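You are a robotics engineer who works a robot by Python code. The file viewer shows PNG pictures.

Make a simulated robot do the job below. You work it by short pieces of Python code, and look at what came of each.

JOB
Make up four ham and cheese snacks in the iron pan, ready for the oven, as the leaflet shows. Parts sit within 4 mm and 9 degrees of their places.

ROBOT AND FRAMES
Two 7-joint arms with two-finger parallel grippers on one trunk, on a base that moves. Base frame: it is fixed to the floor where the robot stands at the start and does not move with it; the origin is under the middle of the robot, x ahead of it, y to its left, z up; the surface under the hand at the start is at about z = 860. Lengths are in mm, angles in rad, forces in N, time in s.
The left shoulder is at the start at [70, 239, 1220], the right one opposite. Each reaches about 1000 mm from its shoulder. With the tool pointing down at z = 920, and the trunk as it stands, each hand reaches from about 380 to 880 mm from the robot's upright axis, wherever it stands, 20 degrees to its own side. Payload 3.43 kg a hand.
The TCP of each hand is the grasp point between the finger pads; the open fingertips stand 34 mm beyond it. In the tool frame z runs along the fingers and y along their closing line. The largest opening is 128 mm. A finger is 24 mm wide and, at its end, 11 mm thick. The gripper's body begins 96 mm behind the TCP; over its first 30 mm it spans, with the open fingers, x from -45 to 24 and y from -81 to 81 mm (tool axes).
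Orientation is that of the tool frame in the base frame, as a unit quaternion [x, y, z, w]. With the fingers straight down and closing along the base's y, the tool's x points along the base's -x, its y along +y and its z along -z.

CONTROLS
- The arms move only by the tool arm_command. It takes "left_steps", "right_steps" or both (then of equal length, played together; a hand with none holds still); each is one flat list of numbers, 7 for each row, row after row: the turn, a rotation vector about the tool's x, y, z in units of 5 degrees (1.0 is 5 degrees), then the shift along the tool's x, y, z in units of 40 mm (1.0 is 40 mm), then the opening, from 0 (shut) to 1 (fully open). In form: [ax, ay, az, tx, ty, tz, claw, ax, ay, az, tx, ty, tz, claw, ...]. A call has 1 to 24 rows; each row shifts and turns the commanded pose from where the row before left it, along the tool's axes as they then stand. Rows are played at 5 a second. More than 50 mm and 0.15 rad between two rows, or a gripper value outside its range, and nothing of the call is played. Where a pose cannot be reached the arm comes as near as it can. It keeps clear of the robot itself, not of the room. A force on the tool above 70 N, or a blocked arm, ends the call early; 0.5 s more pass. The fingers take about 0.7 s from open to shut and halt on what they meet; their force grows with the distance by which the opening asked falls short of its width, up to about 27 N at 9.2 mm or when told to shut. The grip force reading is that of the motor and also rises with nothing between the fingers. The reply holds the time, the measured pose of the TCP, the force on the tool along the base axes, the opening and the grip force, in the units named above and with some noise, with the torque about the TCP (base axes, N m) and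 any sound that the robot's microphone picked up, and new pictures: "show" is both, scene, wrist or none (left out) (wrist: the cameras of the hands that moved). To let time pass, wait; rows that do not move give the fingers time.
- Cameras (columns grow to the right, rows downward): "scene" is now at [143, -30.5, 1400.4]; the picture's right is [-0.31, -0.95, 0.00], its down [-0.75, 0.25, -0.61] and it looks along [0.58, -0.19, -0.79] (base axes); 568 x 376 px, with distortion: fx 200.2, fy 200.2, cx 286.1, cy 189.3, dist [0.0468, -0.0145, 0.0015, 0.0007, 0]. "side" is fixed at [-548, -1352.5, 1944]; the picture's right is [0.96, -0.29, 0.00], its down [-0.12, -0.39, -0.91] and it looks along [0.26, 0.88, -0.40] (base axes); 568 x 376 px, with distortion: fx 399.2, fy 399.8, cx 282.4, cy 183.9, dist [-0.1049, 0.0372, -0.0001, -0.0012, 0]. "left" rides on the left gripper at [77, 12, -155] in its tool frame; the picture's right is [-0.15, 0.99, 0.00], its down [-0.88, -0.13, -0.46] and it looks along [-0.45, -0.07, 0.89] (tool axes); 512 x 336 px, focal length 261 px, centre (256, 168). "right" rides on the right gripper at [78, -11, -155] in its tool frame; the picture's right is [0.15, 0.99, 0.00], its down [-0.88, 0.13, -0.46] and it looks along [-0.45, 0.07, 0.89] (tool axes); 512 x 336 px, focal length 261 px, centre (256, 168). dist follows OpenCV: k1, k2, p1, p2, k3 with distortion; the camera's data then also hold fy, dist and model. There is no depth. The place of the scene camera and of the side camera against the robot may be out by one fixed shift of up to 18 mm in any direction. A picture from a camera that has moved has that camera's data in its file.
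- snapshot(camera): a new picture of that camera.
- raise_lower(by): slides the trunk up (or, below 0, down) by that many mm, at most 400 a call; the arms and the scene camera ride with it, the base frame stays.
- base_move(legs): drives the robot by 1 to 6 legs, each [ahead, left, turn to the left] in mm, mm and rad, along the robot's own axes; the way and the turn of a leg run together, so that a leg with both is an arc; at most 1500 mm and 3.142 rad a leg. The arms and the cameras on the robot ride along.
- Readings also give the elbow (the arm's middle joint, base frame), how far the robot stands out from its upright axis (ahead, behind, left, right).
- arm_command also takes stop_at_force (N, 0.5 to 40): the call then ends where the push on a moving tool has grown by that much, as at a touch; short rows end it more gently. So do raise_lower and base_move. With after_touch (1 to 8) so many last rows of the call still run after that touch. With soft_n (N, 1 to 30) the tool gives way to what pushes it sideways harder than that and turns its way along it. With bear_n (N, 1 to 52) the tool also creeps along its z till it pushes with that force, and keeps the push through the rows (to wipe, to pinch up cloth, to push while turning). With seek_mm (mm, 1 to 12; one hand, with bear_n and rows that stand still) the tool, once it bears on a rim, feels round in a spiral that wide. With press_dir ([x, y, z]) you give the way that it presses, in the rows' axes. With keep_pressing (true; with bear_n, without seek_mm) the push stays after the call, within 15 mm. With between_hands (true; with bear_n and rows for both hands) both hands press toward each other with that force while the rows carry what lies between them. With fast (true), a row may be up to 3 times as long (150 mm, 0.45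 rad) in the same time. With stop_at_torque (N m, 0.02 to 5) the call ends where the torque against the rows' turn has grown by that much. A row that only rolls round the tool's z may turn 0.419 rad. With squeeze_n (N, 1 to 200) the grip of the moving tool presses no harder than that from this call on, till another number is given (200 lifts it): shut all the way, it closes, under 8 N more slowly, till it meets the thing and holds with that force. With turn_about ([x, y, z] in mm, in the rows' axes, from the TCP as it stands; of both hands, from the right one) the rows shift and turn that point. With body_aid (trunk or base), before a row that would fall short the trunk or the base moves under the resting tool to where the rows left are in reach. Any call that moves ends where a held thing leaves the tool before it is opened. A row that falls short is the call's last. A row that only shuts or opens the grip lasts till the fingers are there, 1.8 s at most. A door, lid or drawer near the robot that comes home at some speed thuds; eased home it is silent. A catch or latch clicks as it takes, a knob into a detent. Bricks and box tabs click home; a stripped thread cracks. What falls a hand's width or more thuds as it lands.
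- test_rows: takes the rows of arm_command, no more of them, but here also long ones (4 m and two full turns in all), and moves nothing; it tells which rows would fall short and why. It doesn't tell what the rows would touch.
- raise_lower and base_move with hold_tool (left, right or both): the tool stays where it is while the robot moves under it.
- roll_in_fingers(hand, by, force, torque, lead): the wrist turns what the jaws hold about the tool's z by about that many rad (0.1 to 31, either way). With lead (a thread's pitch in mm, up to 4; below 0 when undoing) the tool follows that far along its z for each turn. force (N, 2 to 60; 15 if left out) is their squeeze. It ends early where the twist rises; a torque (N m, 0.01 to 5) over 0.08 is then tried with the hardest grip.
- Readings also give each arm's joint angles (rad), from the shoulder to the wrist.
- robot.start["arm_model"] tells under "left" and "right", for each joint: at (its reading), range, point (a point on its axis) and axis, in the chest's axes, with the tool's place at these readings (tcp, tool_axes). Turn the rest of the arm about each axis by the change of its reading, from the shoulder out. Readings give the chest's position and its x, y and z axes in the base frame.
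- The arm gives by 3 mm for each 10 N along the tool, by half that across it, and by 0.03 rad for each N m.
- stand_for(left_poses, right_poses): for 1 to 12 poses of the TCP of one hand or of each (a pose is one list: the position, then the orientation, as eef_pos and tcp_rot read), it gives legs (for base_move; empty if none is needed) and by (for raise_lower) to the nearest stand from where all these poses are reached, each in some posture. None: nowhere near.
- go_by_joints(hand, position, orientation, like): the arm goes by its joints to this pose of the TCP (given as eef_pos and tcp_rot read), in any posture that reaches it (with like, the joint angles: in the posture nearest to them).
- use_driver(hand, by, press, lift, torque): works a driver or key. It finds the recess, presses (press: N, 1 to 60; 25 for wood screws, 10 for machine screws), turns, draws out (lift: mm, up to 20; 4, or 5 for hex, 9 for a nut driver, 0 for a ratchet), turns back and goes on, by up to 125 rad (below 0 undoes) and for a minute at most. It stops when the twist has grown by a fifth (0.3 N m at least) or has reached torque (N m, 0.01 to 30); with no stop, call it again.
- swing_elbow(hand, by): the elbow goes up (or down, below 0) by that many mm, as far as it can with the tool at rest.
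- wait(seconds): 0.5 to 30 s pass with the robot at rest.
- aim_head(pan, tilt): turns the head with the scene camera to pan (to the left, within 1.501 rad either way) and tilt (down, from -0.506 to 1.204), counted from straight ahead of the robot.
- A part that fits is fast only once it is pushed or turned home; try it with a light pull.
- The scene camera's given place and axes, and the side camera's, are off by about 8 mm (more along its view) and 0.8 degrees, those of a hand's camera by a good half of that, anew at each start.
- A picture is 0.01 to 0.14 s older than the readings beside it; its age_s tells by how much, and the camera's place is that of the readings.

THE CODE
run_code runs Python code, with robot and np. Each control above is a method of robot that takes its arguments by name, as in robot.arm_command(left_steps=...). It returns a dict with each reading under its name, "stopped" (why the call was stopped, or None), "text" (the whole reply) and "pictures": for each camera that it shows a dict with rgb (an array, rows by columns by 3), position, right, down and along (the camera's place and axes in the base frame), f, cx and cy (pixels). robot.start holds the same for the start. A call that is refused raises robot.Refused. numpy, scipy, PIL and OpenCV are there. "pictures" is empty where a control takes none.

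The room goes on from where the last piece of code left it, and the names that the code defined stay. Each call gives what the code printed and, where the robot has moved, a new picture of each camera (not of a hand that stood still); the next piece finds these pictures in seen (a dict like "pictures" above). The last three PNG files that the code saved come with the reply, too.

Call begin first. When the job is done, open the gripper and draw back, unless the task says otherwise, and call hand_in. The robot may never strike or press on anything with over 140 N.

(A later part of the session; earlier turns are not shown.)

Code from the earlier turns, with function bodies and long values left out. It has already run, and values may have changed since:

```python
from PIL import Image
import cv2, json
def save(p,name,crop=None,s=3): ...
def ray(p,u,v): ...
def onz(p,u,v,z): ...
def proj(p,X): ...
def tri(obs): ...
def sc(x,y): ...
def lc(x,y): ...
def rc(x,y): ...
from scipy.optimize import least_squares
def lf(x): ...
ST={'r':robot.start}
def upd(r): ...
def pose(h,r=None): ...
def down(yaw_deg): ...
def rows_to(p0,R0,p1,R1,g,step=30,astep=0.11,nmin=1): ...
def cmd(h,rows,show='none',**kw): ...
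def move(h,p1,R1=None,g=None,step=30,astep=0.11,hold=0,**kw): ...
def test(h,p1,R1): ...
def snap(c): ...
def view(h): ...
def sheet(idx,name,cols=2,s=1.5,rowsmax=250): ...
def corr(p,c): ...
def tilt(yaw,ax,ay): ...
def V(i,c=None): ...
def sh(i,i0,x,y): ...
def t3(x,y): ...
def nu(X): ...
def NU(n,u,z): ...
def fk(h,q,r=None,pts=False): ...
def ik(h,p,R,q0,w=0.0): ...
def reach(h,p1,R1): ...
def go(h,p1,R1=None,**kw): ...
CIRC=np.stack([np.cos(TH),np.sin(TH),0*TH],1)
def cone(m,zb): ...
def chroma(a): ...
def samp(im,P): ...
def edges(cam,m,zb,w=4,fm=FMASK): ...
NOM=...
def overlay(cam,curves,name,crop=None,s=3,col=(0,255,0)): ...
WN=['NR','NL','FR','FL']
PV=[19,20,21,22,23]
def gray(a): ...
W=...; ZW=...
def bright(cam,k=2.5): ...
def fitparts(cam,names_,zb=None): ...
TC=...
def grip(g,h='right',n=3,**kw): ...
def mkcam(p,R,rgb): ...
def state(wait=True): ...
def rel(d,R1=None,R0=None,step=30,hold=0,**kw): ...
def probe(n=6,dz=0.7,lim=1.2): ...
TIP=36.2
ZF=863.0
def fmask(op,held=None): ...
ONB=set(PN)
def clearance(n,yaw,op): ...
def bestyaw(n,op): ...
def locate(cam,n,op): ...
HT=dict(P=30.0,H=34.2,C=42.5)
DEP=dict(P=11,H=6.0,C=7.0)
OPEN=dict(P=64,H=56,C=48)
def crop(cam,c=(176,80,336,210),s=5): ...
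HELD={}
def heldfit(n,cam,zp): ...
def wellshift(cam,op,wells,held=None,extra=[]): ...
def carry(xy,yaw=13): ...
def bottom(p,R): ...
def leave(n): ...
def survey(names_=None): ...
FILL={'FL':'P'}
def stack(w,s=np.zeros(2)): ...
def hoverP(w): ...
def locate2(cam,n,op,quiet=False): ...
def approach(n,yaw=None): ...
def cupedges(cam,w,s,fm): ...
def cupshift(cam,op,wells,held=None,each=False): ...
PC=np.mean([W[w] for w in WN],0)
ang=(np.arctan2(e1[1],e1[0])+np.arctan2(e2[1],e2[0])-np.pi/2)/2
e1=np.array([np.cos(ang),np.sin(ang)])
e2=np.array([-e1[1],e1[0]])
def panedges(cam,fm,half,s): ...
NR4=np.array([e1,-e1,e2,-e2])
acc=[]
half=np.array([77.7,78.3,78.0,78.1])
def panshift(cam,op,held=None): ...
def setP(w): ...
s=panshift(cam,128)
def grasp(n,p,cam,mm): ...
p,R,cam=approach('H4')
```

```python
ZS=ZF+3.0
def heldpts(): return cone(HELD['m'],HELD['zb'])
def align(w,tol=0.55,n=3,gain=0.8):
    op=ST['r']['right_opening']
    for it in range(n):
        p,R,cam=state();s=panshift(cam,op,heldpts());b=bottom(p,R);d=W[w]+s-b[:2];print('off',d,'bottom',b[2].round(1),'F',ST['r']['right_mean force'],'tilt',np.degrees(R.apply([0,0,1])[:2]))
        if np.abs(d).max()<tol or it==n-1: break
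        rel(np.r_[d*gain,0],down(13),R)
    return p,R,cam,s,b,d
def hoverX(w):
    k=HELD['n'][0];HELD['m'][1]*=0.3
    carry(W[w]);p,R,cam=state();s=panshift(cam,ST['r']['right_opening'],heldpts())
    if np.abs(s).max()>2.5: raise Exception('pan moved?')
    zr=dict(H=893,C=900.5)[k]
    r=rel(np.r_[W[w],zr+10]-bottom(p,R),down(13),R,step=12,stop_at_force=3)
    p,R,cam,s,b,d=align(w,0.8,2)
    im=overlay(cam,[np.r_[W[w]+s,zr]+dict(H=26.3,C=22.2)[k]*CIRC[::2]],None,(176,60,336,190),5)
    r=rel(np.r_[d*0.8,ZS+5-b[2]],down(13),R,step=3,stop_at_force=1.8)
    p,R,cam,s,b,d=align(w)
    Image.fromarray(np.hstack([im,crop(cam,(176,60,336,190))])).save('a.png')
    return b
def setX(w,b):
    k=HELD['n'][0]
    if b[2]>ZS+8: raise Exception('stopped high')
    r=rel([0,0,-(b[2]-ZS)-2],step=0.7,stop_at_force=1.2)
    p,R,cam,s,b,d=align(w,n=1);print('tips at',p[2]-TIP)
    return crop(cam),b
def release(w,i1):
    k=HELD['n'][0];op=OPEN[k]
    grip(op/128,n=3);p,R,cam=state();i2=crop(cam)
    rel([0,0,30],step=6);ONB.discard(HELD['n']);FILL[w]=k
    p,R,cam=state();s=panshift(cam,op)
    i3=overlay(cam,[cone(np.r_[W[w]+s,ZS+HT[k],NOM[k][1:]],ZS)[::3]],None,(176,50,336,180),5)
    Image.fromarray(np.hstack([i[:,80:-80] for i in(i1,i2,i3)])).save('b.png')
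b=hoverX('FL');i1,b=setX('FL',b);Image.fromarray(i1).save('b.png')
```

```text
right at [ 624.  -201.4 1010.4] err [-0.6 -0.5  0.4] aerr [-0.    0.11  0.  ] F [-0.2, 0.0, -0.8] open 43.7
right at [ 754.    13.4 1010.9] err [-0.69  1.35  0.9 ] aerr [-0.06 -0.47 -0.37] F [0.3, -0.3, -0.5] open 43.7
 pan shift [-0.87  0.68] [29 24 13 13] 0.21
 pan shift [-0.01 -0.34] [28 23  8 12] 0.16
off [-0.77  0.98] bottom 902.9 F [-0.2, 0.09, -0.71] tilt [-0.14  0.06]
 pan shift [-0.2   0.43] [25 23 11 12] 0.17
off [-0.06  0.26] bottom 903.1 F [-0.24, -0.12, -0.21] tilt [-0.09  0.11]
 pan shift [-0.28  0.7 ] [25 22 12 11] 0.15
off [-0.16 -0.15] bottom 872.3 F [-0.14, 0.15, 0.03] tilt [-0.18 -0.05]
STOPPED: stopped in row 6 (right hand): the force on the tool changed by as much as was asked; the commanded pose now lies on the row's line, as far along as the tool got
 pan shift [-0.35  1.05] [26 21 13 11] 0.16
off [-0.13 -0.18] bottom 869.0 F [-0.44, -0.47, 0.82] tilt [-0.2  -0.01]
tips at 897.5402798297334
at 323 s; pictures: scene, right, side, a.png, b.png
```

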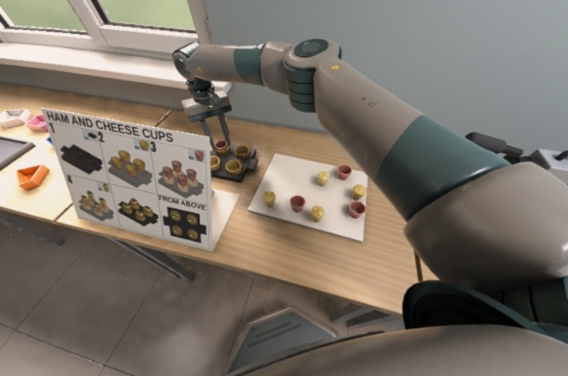

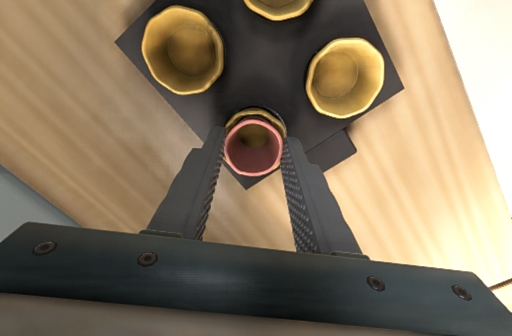

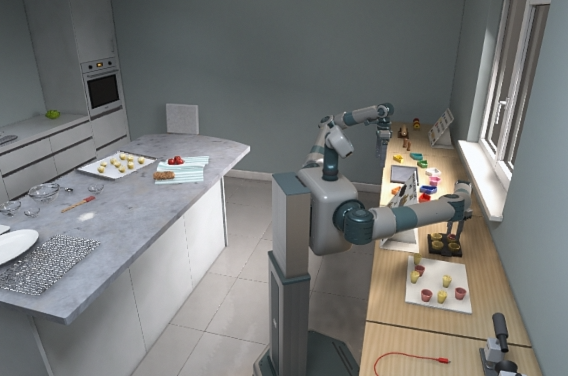

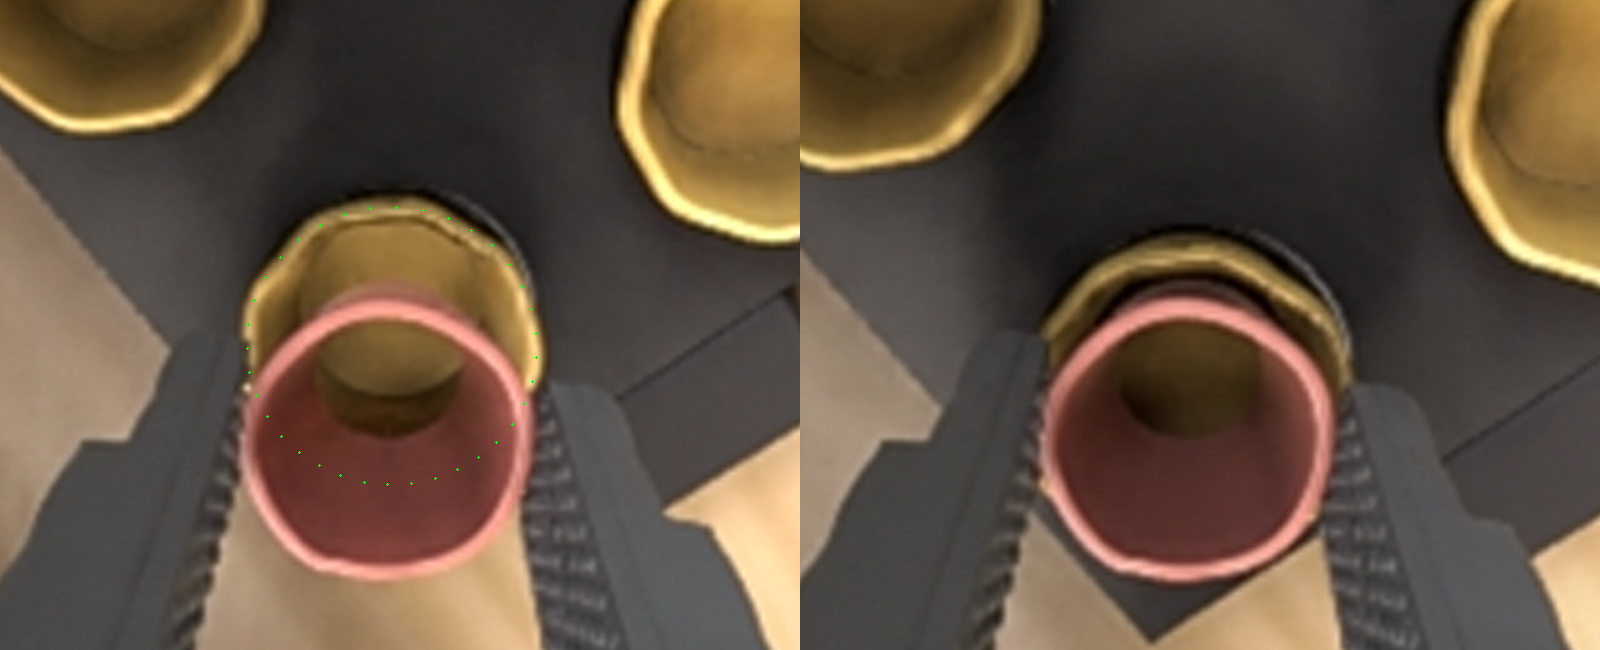

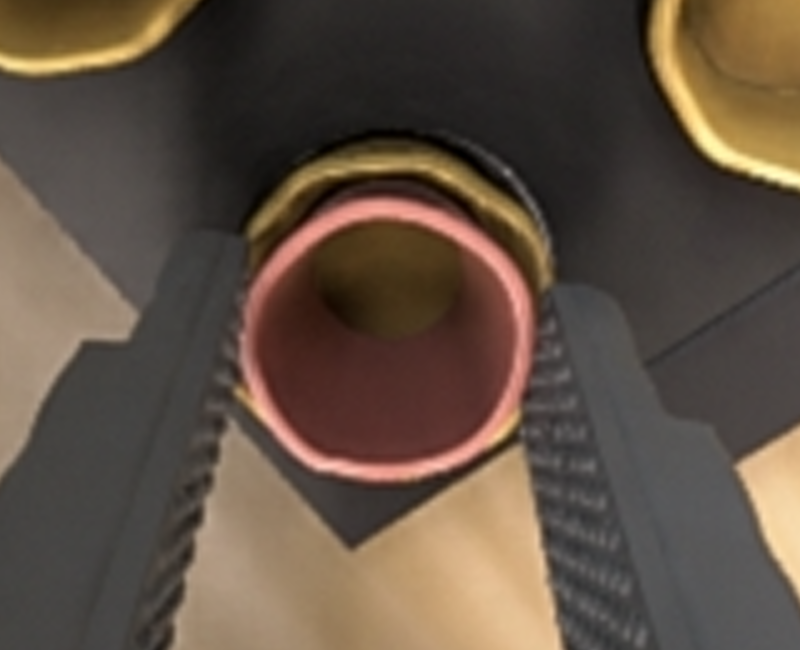

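```python
ZS=ZF+4.5
release('FL',i1)
```

```text
opening 56.8 gf 0.1 F [-0.6, 0.2, 0.4]
 pan shift [-0.73 -0.4 ] [26 23 11 13] 0.18
at 326 s; pictures: scene, right, side, b.png
```

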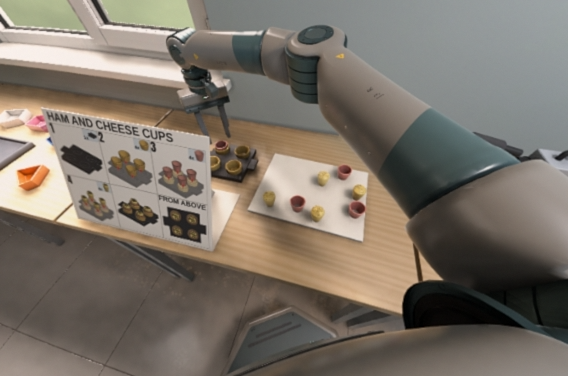

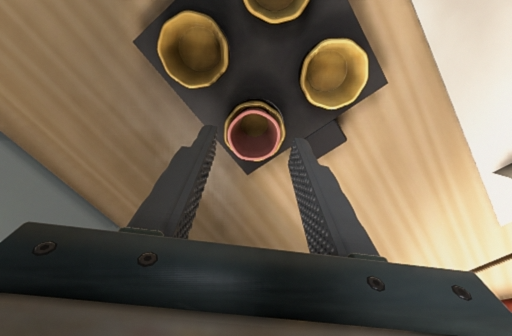

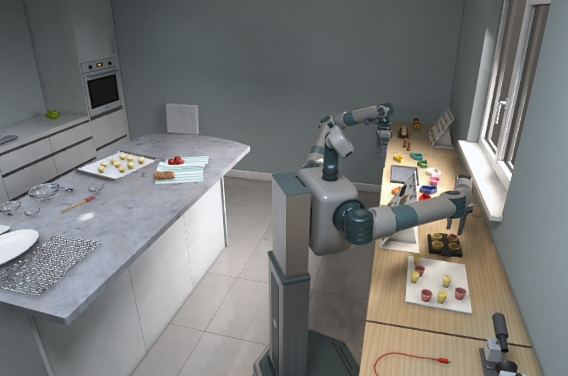

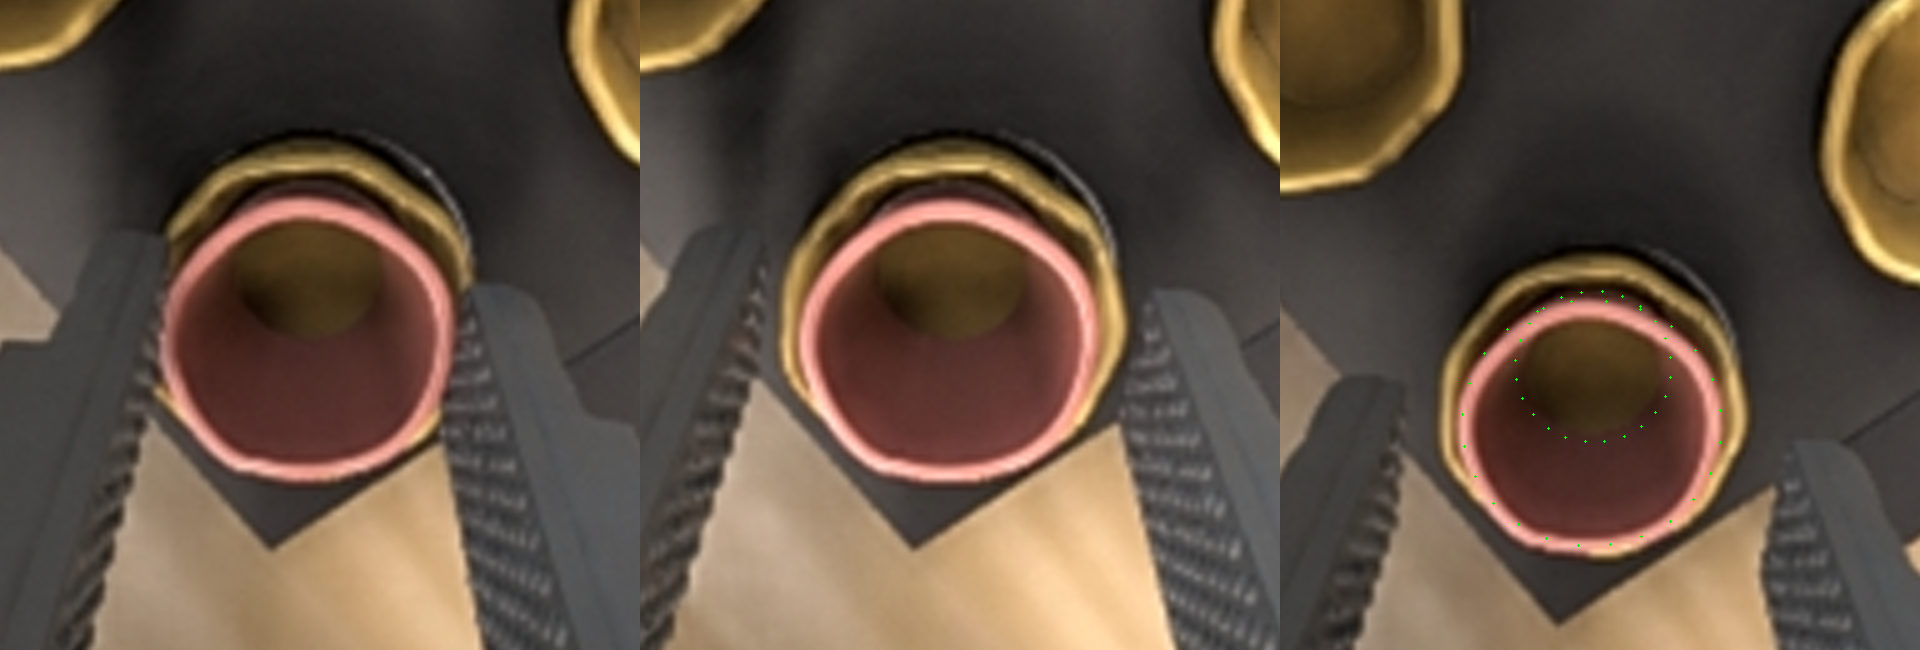

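```python
ZS=868.3;DEP['H']=6.0
leave('H3');p,R,cam=approach('H3');grasp('H3',p,cam,42)
```

```text
right at [ 755.1   13.1 1009.6] err [ 1.3  1.8 -0.4] aerr [0. 0. 0.] F [1.0, 0.3, 0.0] open 56.8
H3 yaw -25 clearance 18.3
right at [ 503.5 -360.4 1009.6] err [-0.44 -2.97 -0.4 ] aerr [ 0.2  -0.16  0.18] F [-0.5, 0.3, 0.8] open 56.8
H3 vs model [-0.13 -0.26] edges 48 rms 0.35
H3 vs model [-0.54  0.92] edges 44 rms 0.47
 off [ 0.39 -1.42]
H3 vs model [0.27 1.72] edges 47 rms 0.48
 off [0.47 0.53]
H3 vs model [0.29 1.53] edges 34 rms 0.48
down: off [-0.29 -0.48] depth 5.7 tilt [-0.07  0.22] [0.46, 0.12, 0.04]
opening 49.3 gf 0.0 F [-0.7, 0.6, 0.6]
opening 45.4 gf 0.7 F [0.0, 0.3, 0.3]
opening 43.9 gf 5.4 F [-0.4, 0.2, -0.1]
closed 43.9 5.8 [0.24, 0.02, -0.14]
lifted 10.6 43.9 5.5 [-0.08, -0.14, -0.39]
held H3 at [ 0.03  0.21 30.79] bottom 65.1 edges 20 rms 0.31
slip px [ 0. -0.]
at 342 s; pictures: scene, right, side, b.png, a.png
```

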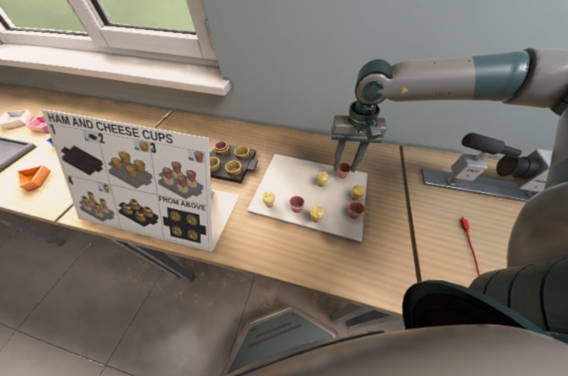

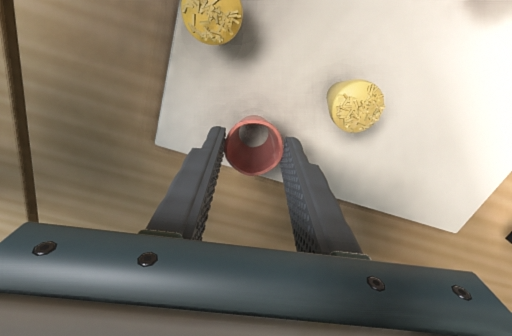

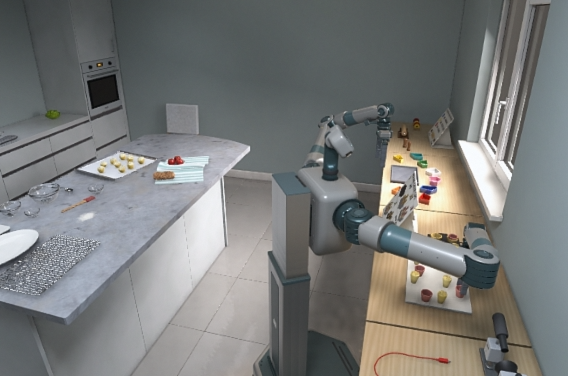

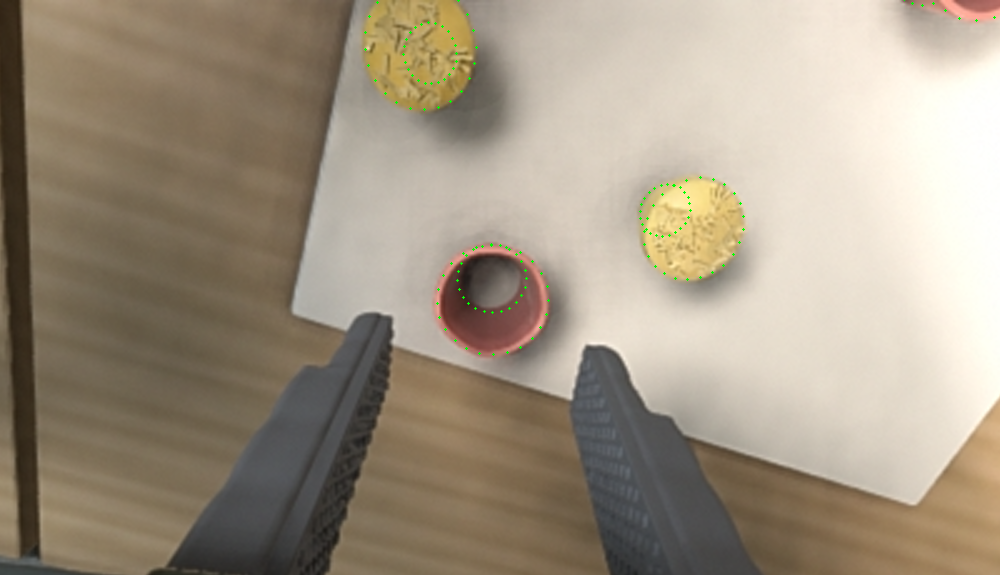

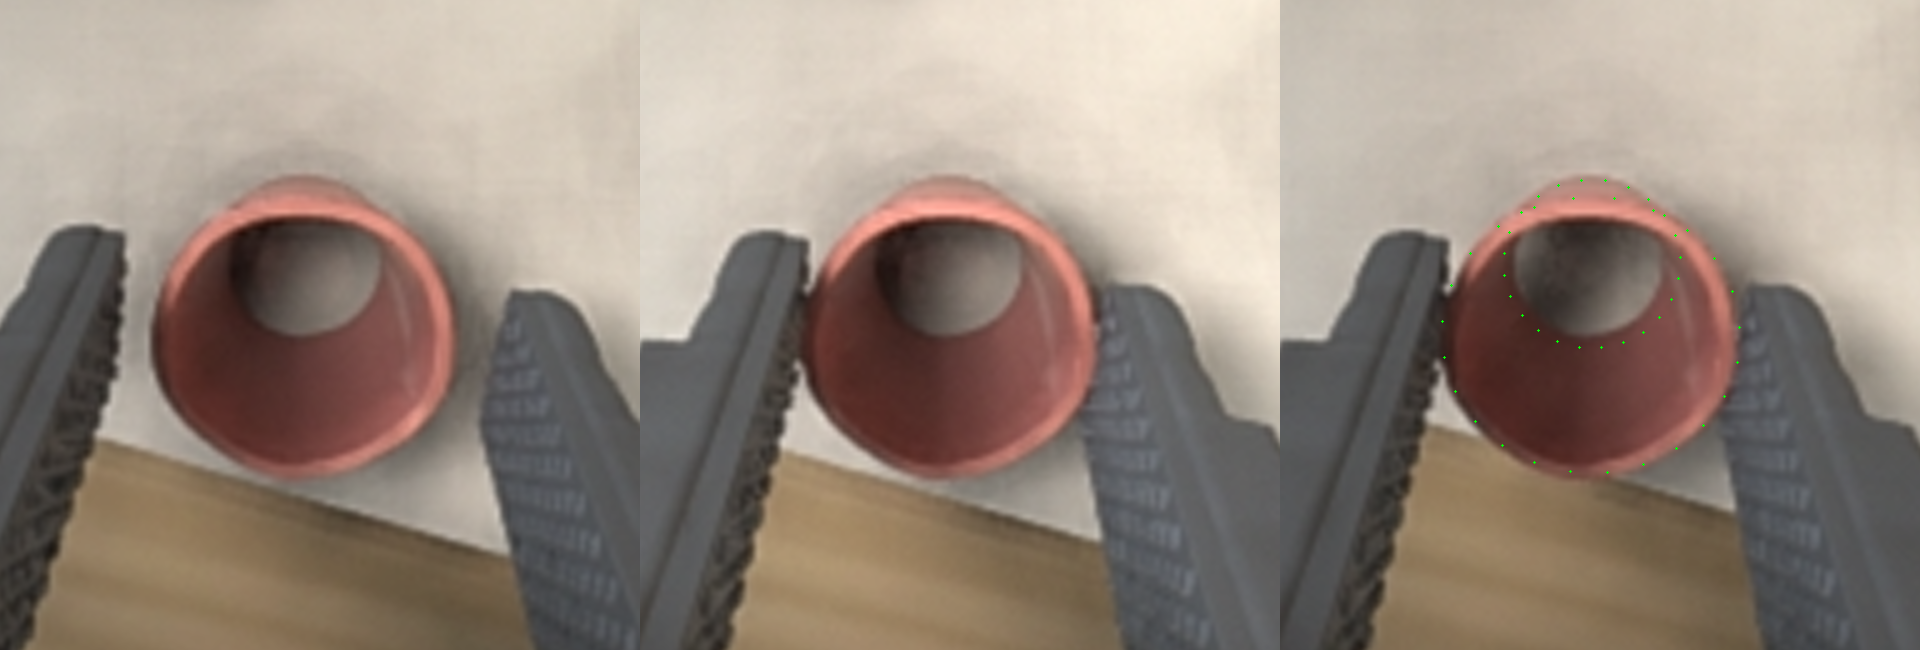

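```python
def put(w):
    b=hoverX(w);i1,b=setX(w,b)
    if b[2]>ZS+2: Image.fromarray(i1).save('b.png');raise Exception('not down')
    release(w,i1)
put('FR')
```

```text
right at [ 505.2 -356.4 1010.1] err [ 0.3 -0.1  0.1] aerr [ 0.11 -0.02 -0.02] F [-0.4, 0.4, -0.4] open 43.9
right at [ 712.9  -54.4 1011. ] err [0.68 1.29 1.  ] aerr [-0.19 -0.37  0.1 ] F [0.0, 1.1, -0.4] open 43.9
 pan shift [-0.27  0.28] [ 8 49  5 20] 0.2
 pan shift [-0.09  0.42] [13 49  4 21] 0.18
off [ 1.09 -0.47] bottom 902.5 F [-0.03, -0.18, -0.22] tilt [-0.2  -0.19]
 pan shift [-0.39 -0.35] [12 49  4 23] 0.18
off [-0.4   0.23] bottom 902.8 F [0.24, -0.06, -0.25] tilt [-0.08  0.28]
 pan shift [-0.63  0.41] [20 48  3 23] 0.17
off [-0.38 -0.33] bottom 872.2 F [-0.04, -0.31, -0.08] tilt [-0.11  0.27]
STOPPED: stopped in row 8 (right hand): the force on the tool changed by as much as was asked; the commanded pose now lies on the row's line, as far along as the tool got
 pan shift [-0.15  0.05] [23 48  3 22] 0.21
off [-0.49 -0.39] bottom 868.4 F [0.04, -0.17, 0.56] tilt [-0.12  0.27]
tips at 897.3064410307495
opening 55.8 gf 0.1 F [-0.2, -0.2, 0.2]
 pan shift [-0.41  0.47] [22 49  3 23] 0.28
at 362 s; pictures: scene, right, side, a.png, b.png
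```

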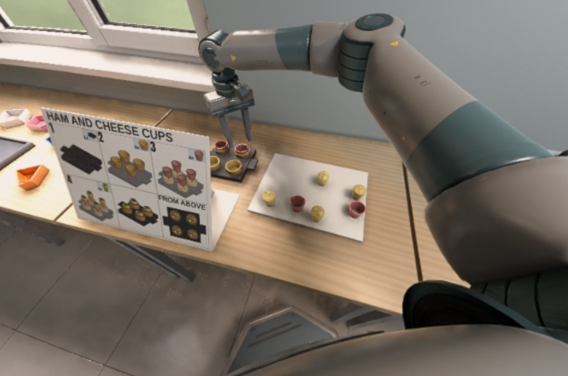

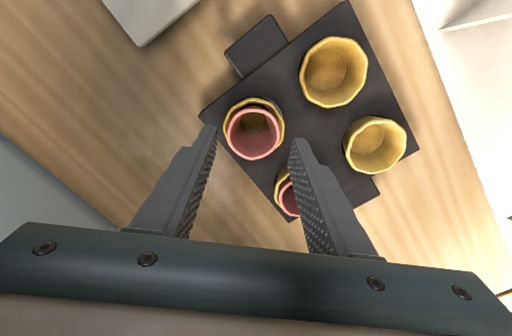

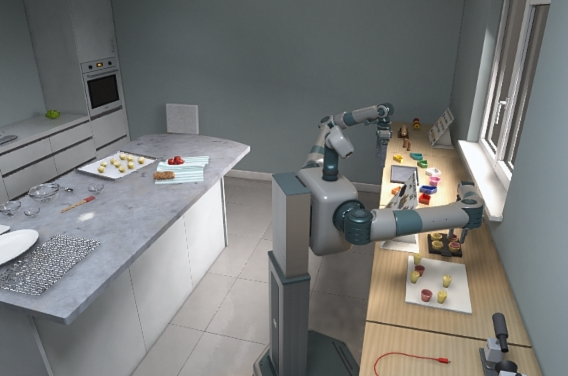

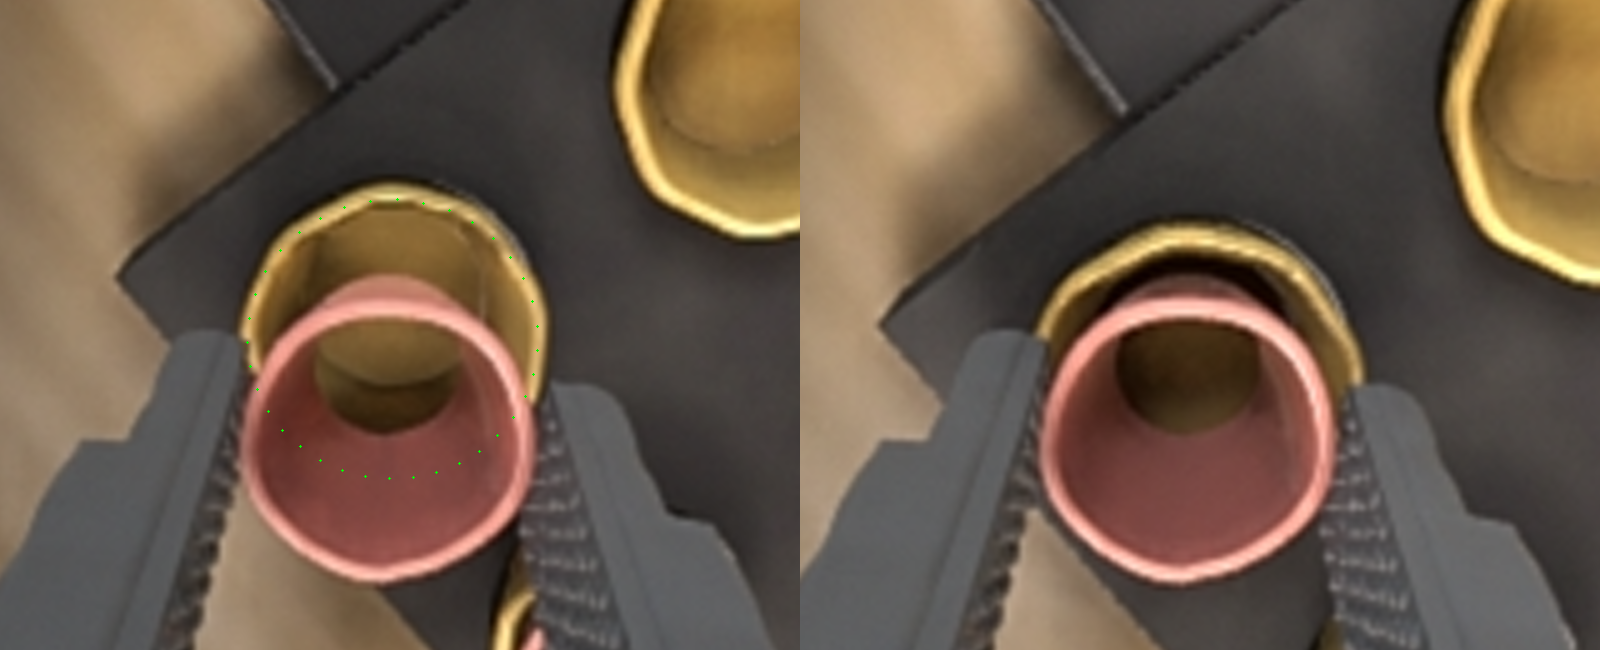

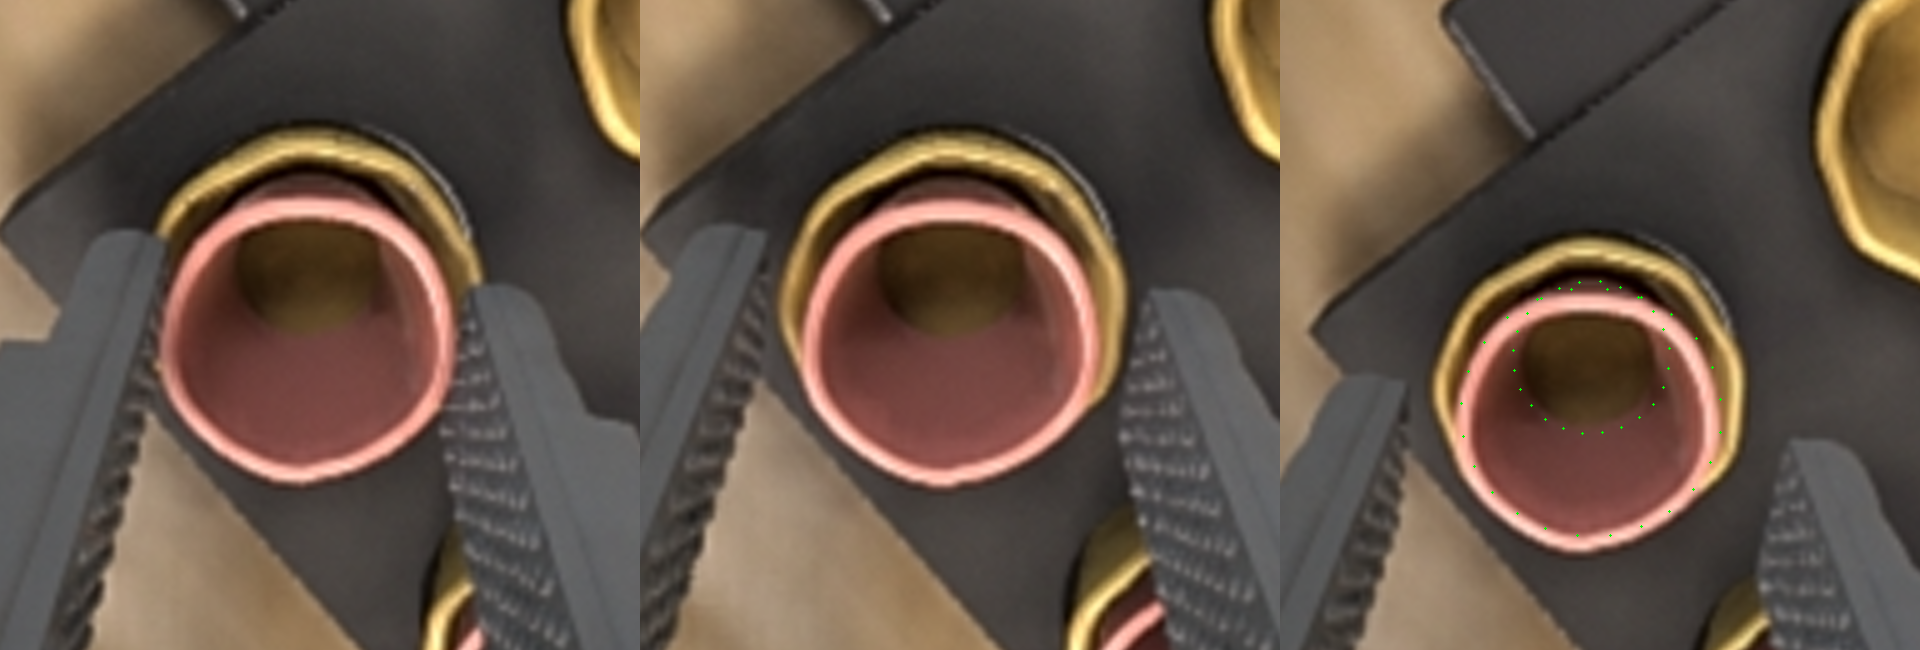

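```python
leave('H1');p,R,cam=approach('H1');grasp('H1',p,cam,42)
```

```text
right at [ 714.4  -55.8 1007.9] err [ 0.3 -1.1 -2.1] aerr [0. 0. 0.] F [0.3, -0.2, -0.1] open 55.8
right at [ 606.3 -142.5 1010.3] err [-0.02  0.6   0.3 ] aerr [-0.31 -0.37  0.21] F [0.6, 0.6, 0.4] open 55.8
H1 yaw 5 clearance 22.7
right at [ 433.1 -167.5 1011.1] err [-0.99  0.91  1.1 ] aerr [ 0.46  0.02 -0.07] F [0.1, 0.7, 0.1] open 55.8
H1 vs model [0.18 0.07] edges 35 rms 0.29
H1 vs model [ 0.51 -0.01] edges 33 rms 0.37
 off [ 1.08 -0.27]
H1 vs model [ 1.25 -0.58] edges 36 rms 0.38
 off [-0.68  0.51]
H1 vs model [0.73 0.21] edges 25 rms 0.35
down: off [0.14 0.43] depth 5.3 tilt [-0.2   0.31] [0.13, 0.11, -0.04]
opening 48.7 gf 0.0 F [0.6, 0.0, -0.7]
opening 45.6 gf 2.0 F [0.9, -0.2, 0.9]
opening 44.7 gf 7.1 F [0.7, -0.5, -0.4]
closed 44.7 7.8 [0.07, -0.03, 0.09]
lifted 9.6 44.7 7.3 [-0.51, 0.28, -0.15]
held H1 at [-0.59  0.38 31.7 ] bottom 65.4 edges 19 rms 0.31
slip px [ 0. -0.]
at 377 s; pictures: scene, right, side, b.png, a.png
```

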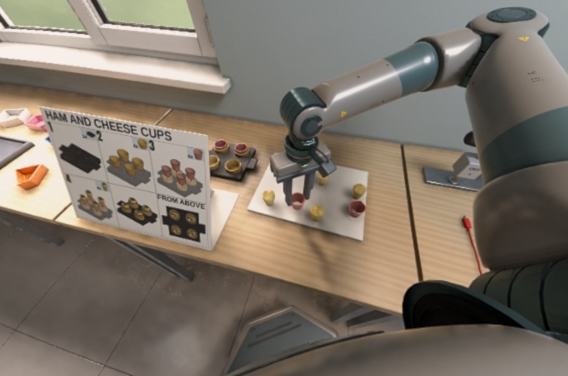

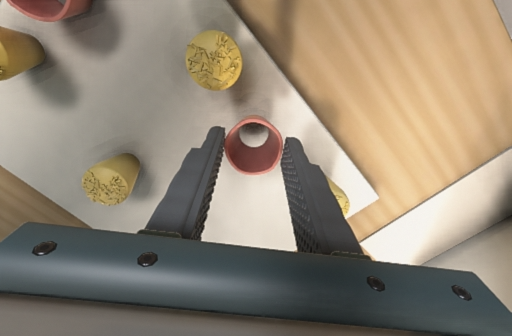

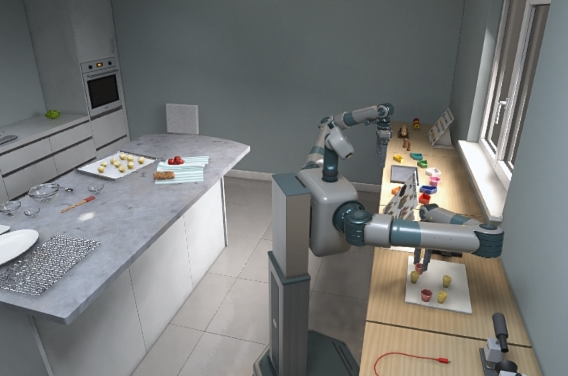

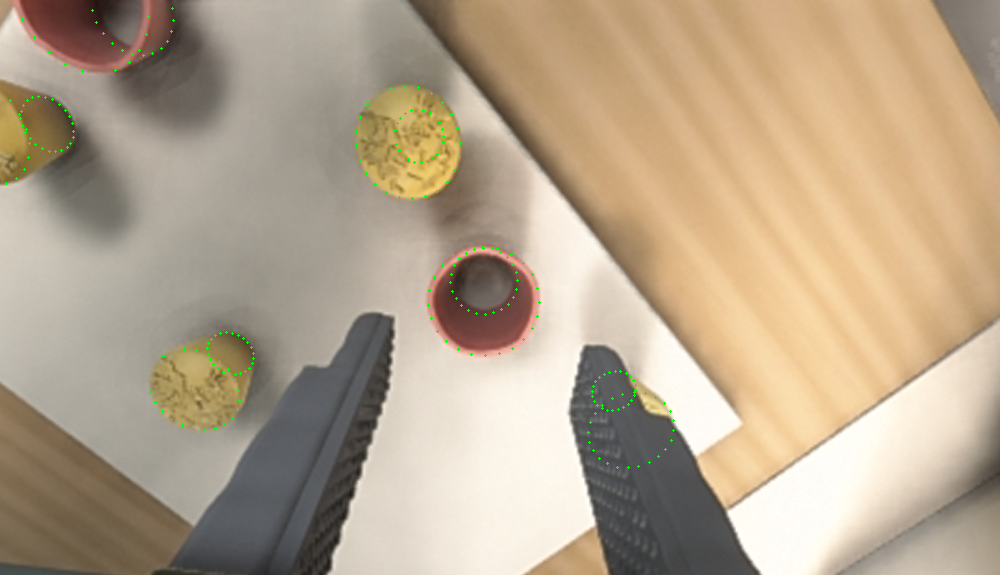

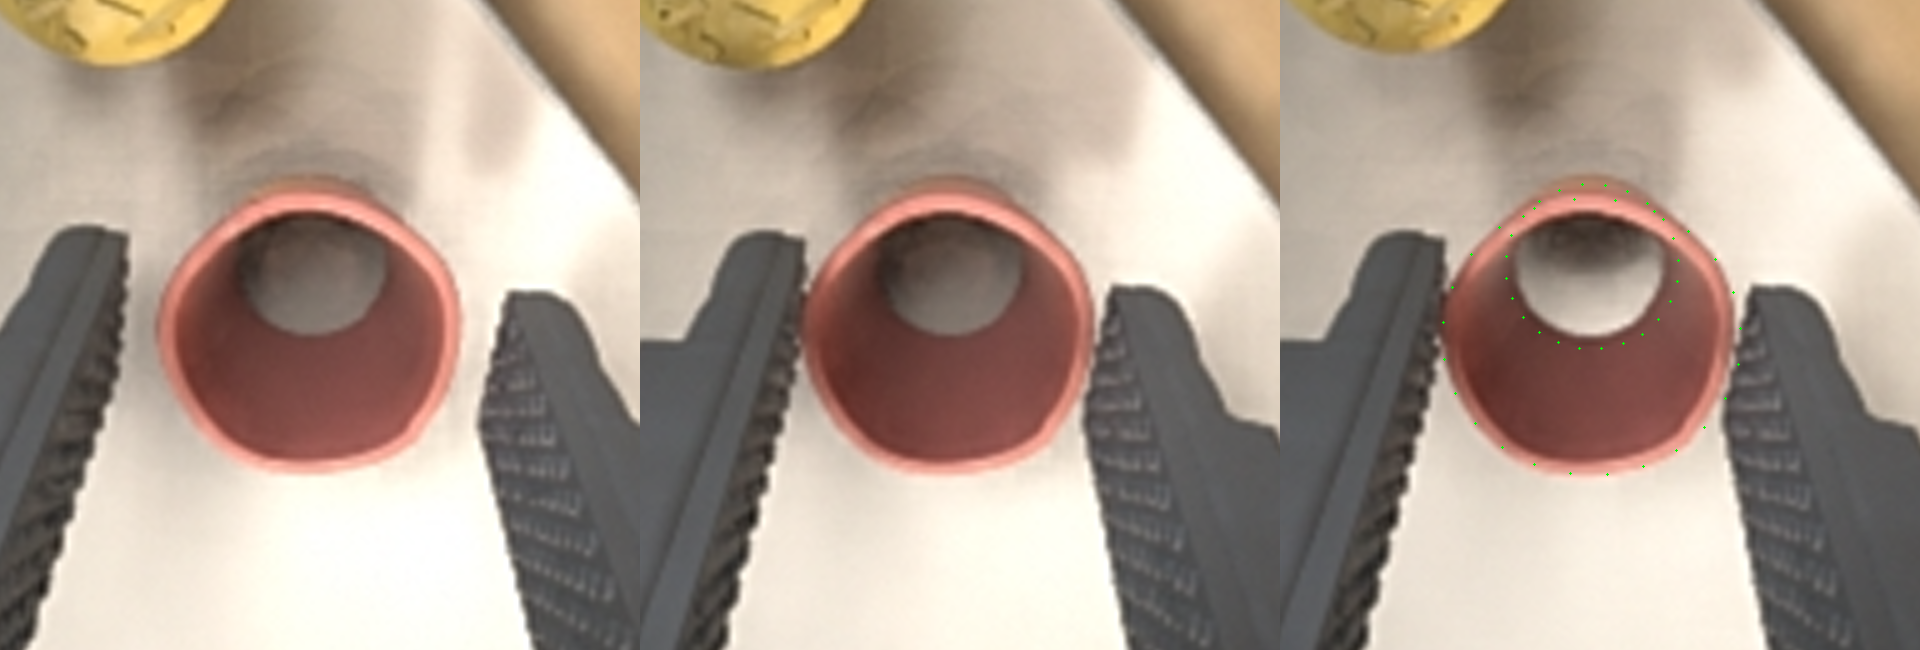

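```python
put('NL')
```

```text
right at [ 435.7 -167.1 1010.4] err [-1.1  0.6  0.4] aerr [0. 0. 0.] F [-0.5, -0.2, -0.3] open 44.7
right at [ 579.3 -185.3 1009.8] err [-0.52  0.2  -0.2 ] aerr [-0.04  0.34  0.1 ] F [-0.3, 0.0, -0.1] open 44.7
right at [ 688.3   53.2 1012.4] err [ 1.55 -1.4   2.4 ] aerr [ 0.14 -0.21  0.1 ] F [-0.2, 0.3, -0.8] open 44.7
 pan shift [0.54 0.78] [17 45  5 15] 0.29
 pan shift [ 0.17 -1.02] [ 4 44  0 13] 0.21
off [0.43 1.46] bottom 902.7 F [-0.13, 0.06, -0.34] tilt [ 0.24 -0.07]
 pan shift [-0.2  -1.24] [ 5 43  0 12] 0.23
off [ 0.68 -0.09] bottom 902.4 F [-0.01, 0.38, 0.25] tilt [-0.31  0.1 ]
 pan shift [ 0.33 -0.32] [ 4 41  0 11] 0.18
off [-1.08 -0.33] bottom 873.7 F [0.3, -0.27, -0.38] tilt [ 0.09 -0.15]
 pan shift [-0.14 -0.81] [ 2 42  0 11] 0.18
off [0.42 0.25] bottom 872.5 F [-0.24, -0.01, -0.23] tilt [ 0.17 -0.17]
STOPPED: stopped in row 9 (right hand): the force on the tool changed by as much as was asked; the commanded pose now lies on the row's line, as far along as the tool got
 pan shift [-0.61 -0.46] [ 2 40  0 12] 0.17
off [ 0.69 -0.5 ] bottom 868.1 F [-0.1, 0.19, 0.17] tilt [ 0.15 -0.13]
tips at 897.2766698329938
opening 56.4 gf 0.1 F [1.3, 0.1, 0.7]
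 pan shift [-0.7  -0.09] [ 5 43  1 13] 0.23
at 399 s; pictures: scene, right, side, a.png, b.png
```

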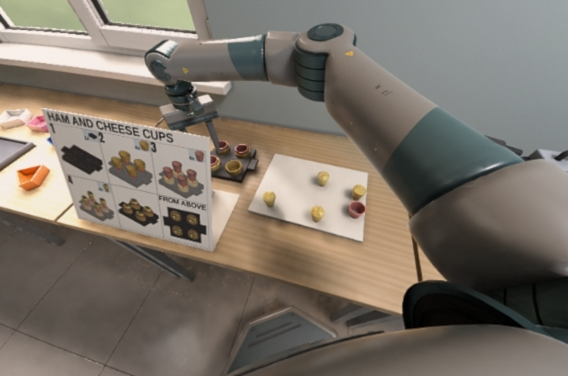

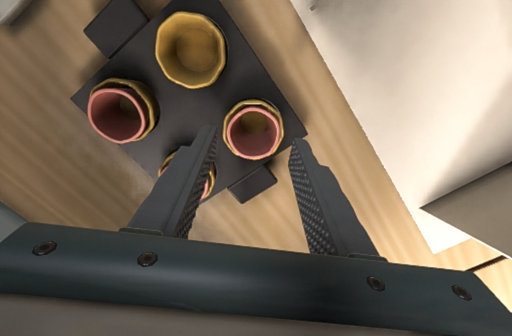

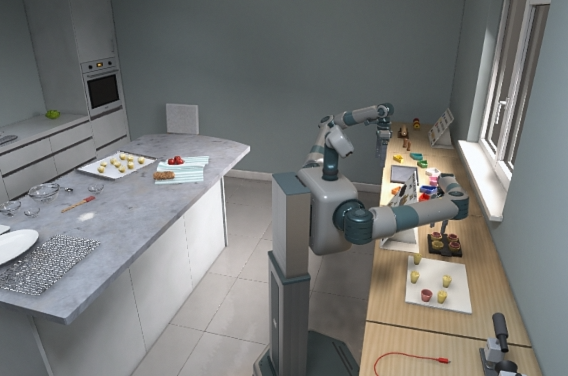

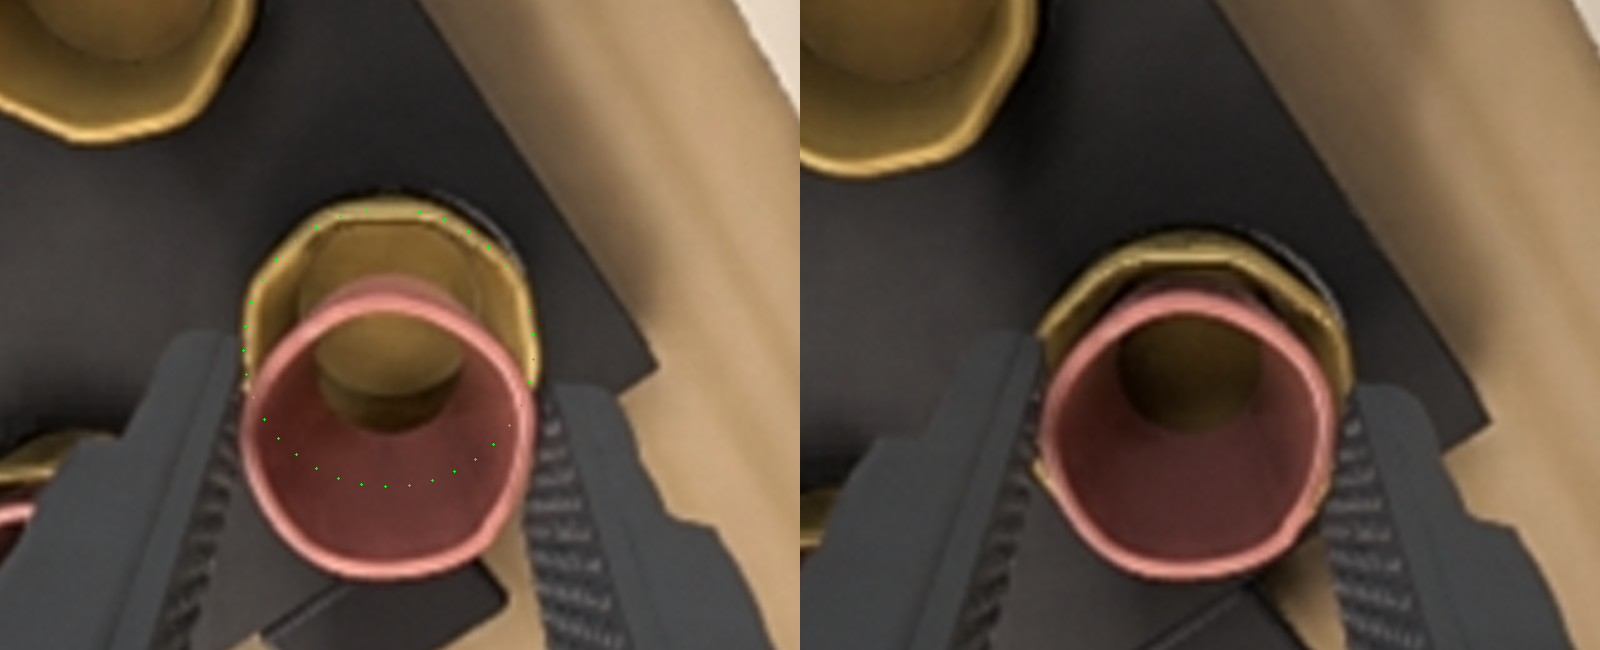

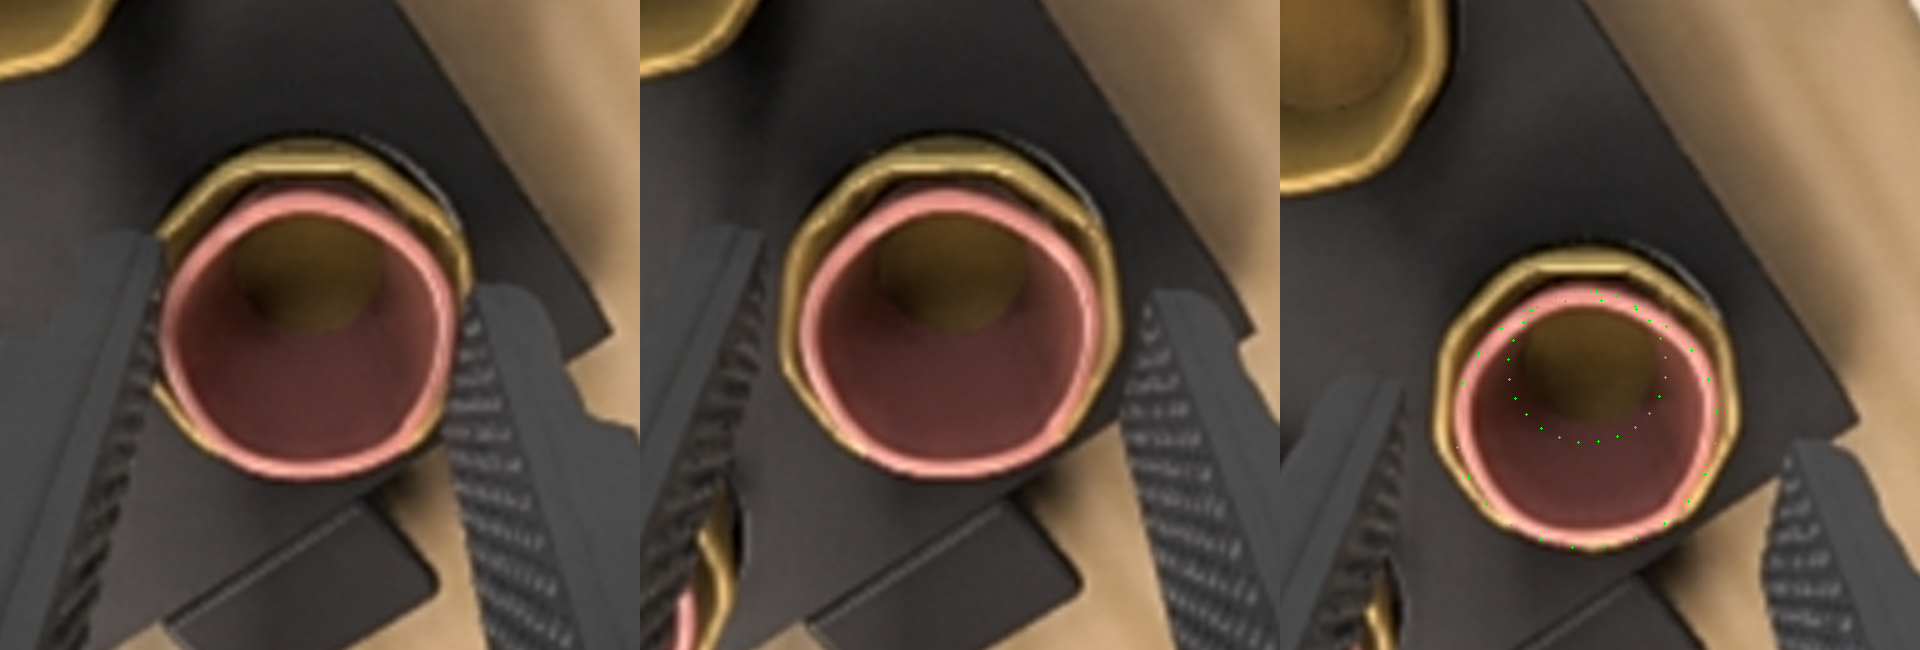

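```python
leave('H2');p,R,cam=approach('H2');grasp('H2',p,cam,42)
```

```text
right at [ 686.5   53.9 1010.3] err [ 0.3 -1.1  0.3] aerr [0. 0. 0.] F [-0.3, 0.3, 0.3] open 56.4
right at [ 604.7 -141.7 1010.6] err [-1.62  1.4   0.6 ] aerr [ 0.24 -0.09 -0.02] F [0.2, 0.0, 0.6] open 56.4
H2 yaw 0 clearance 19.0
Traceback (most recent call last):
  File "code51", line 2, in <module>
    leave('H2');p,R,cam=approach('H2');grasp('H2',p,cam,42)
                        ~~~~~~~~^^^^^^
  File "code37", line 15, in approach
    go('right',[m[0],m[1],ZT],down(yaw),g=op/128,step=35)
    ~~^^^^^^^^^^^^^^^^^^^^^^^^^^^^^^^^^^^^^^^^^^^^^^^^^^^
  File "code15", line 9, in go
    reach(h,p1,R1 if R1 is not None else pose(h)[1]);r=move(h,p1,R1,**kw)
    ~~~~~^^^^^^^^^^^^^^^^^^^^^^^^^^^^^^^^^^^^^^^^^^^
  File "code15", line 7, in reach
    if 'every row is in reach' not in t: raise Exception(t)
                                         ^^^^^^^^^^^^^^^^^^
Exception: right hand would fall short: row 8 (row 8: joint 4 at its end (1 is at the shoulder); short by 5.0 mm and 0.0 rad; the last pose is in reach with the trunk moved by -50.0 mm; with body_aid the robot looks for a place from which the rows are in reach)
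at 402 s; pictures: scene, right, side
```

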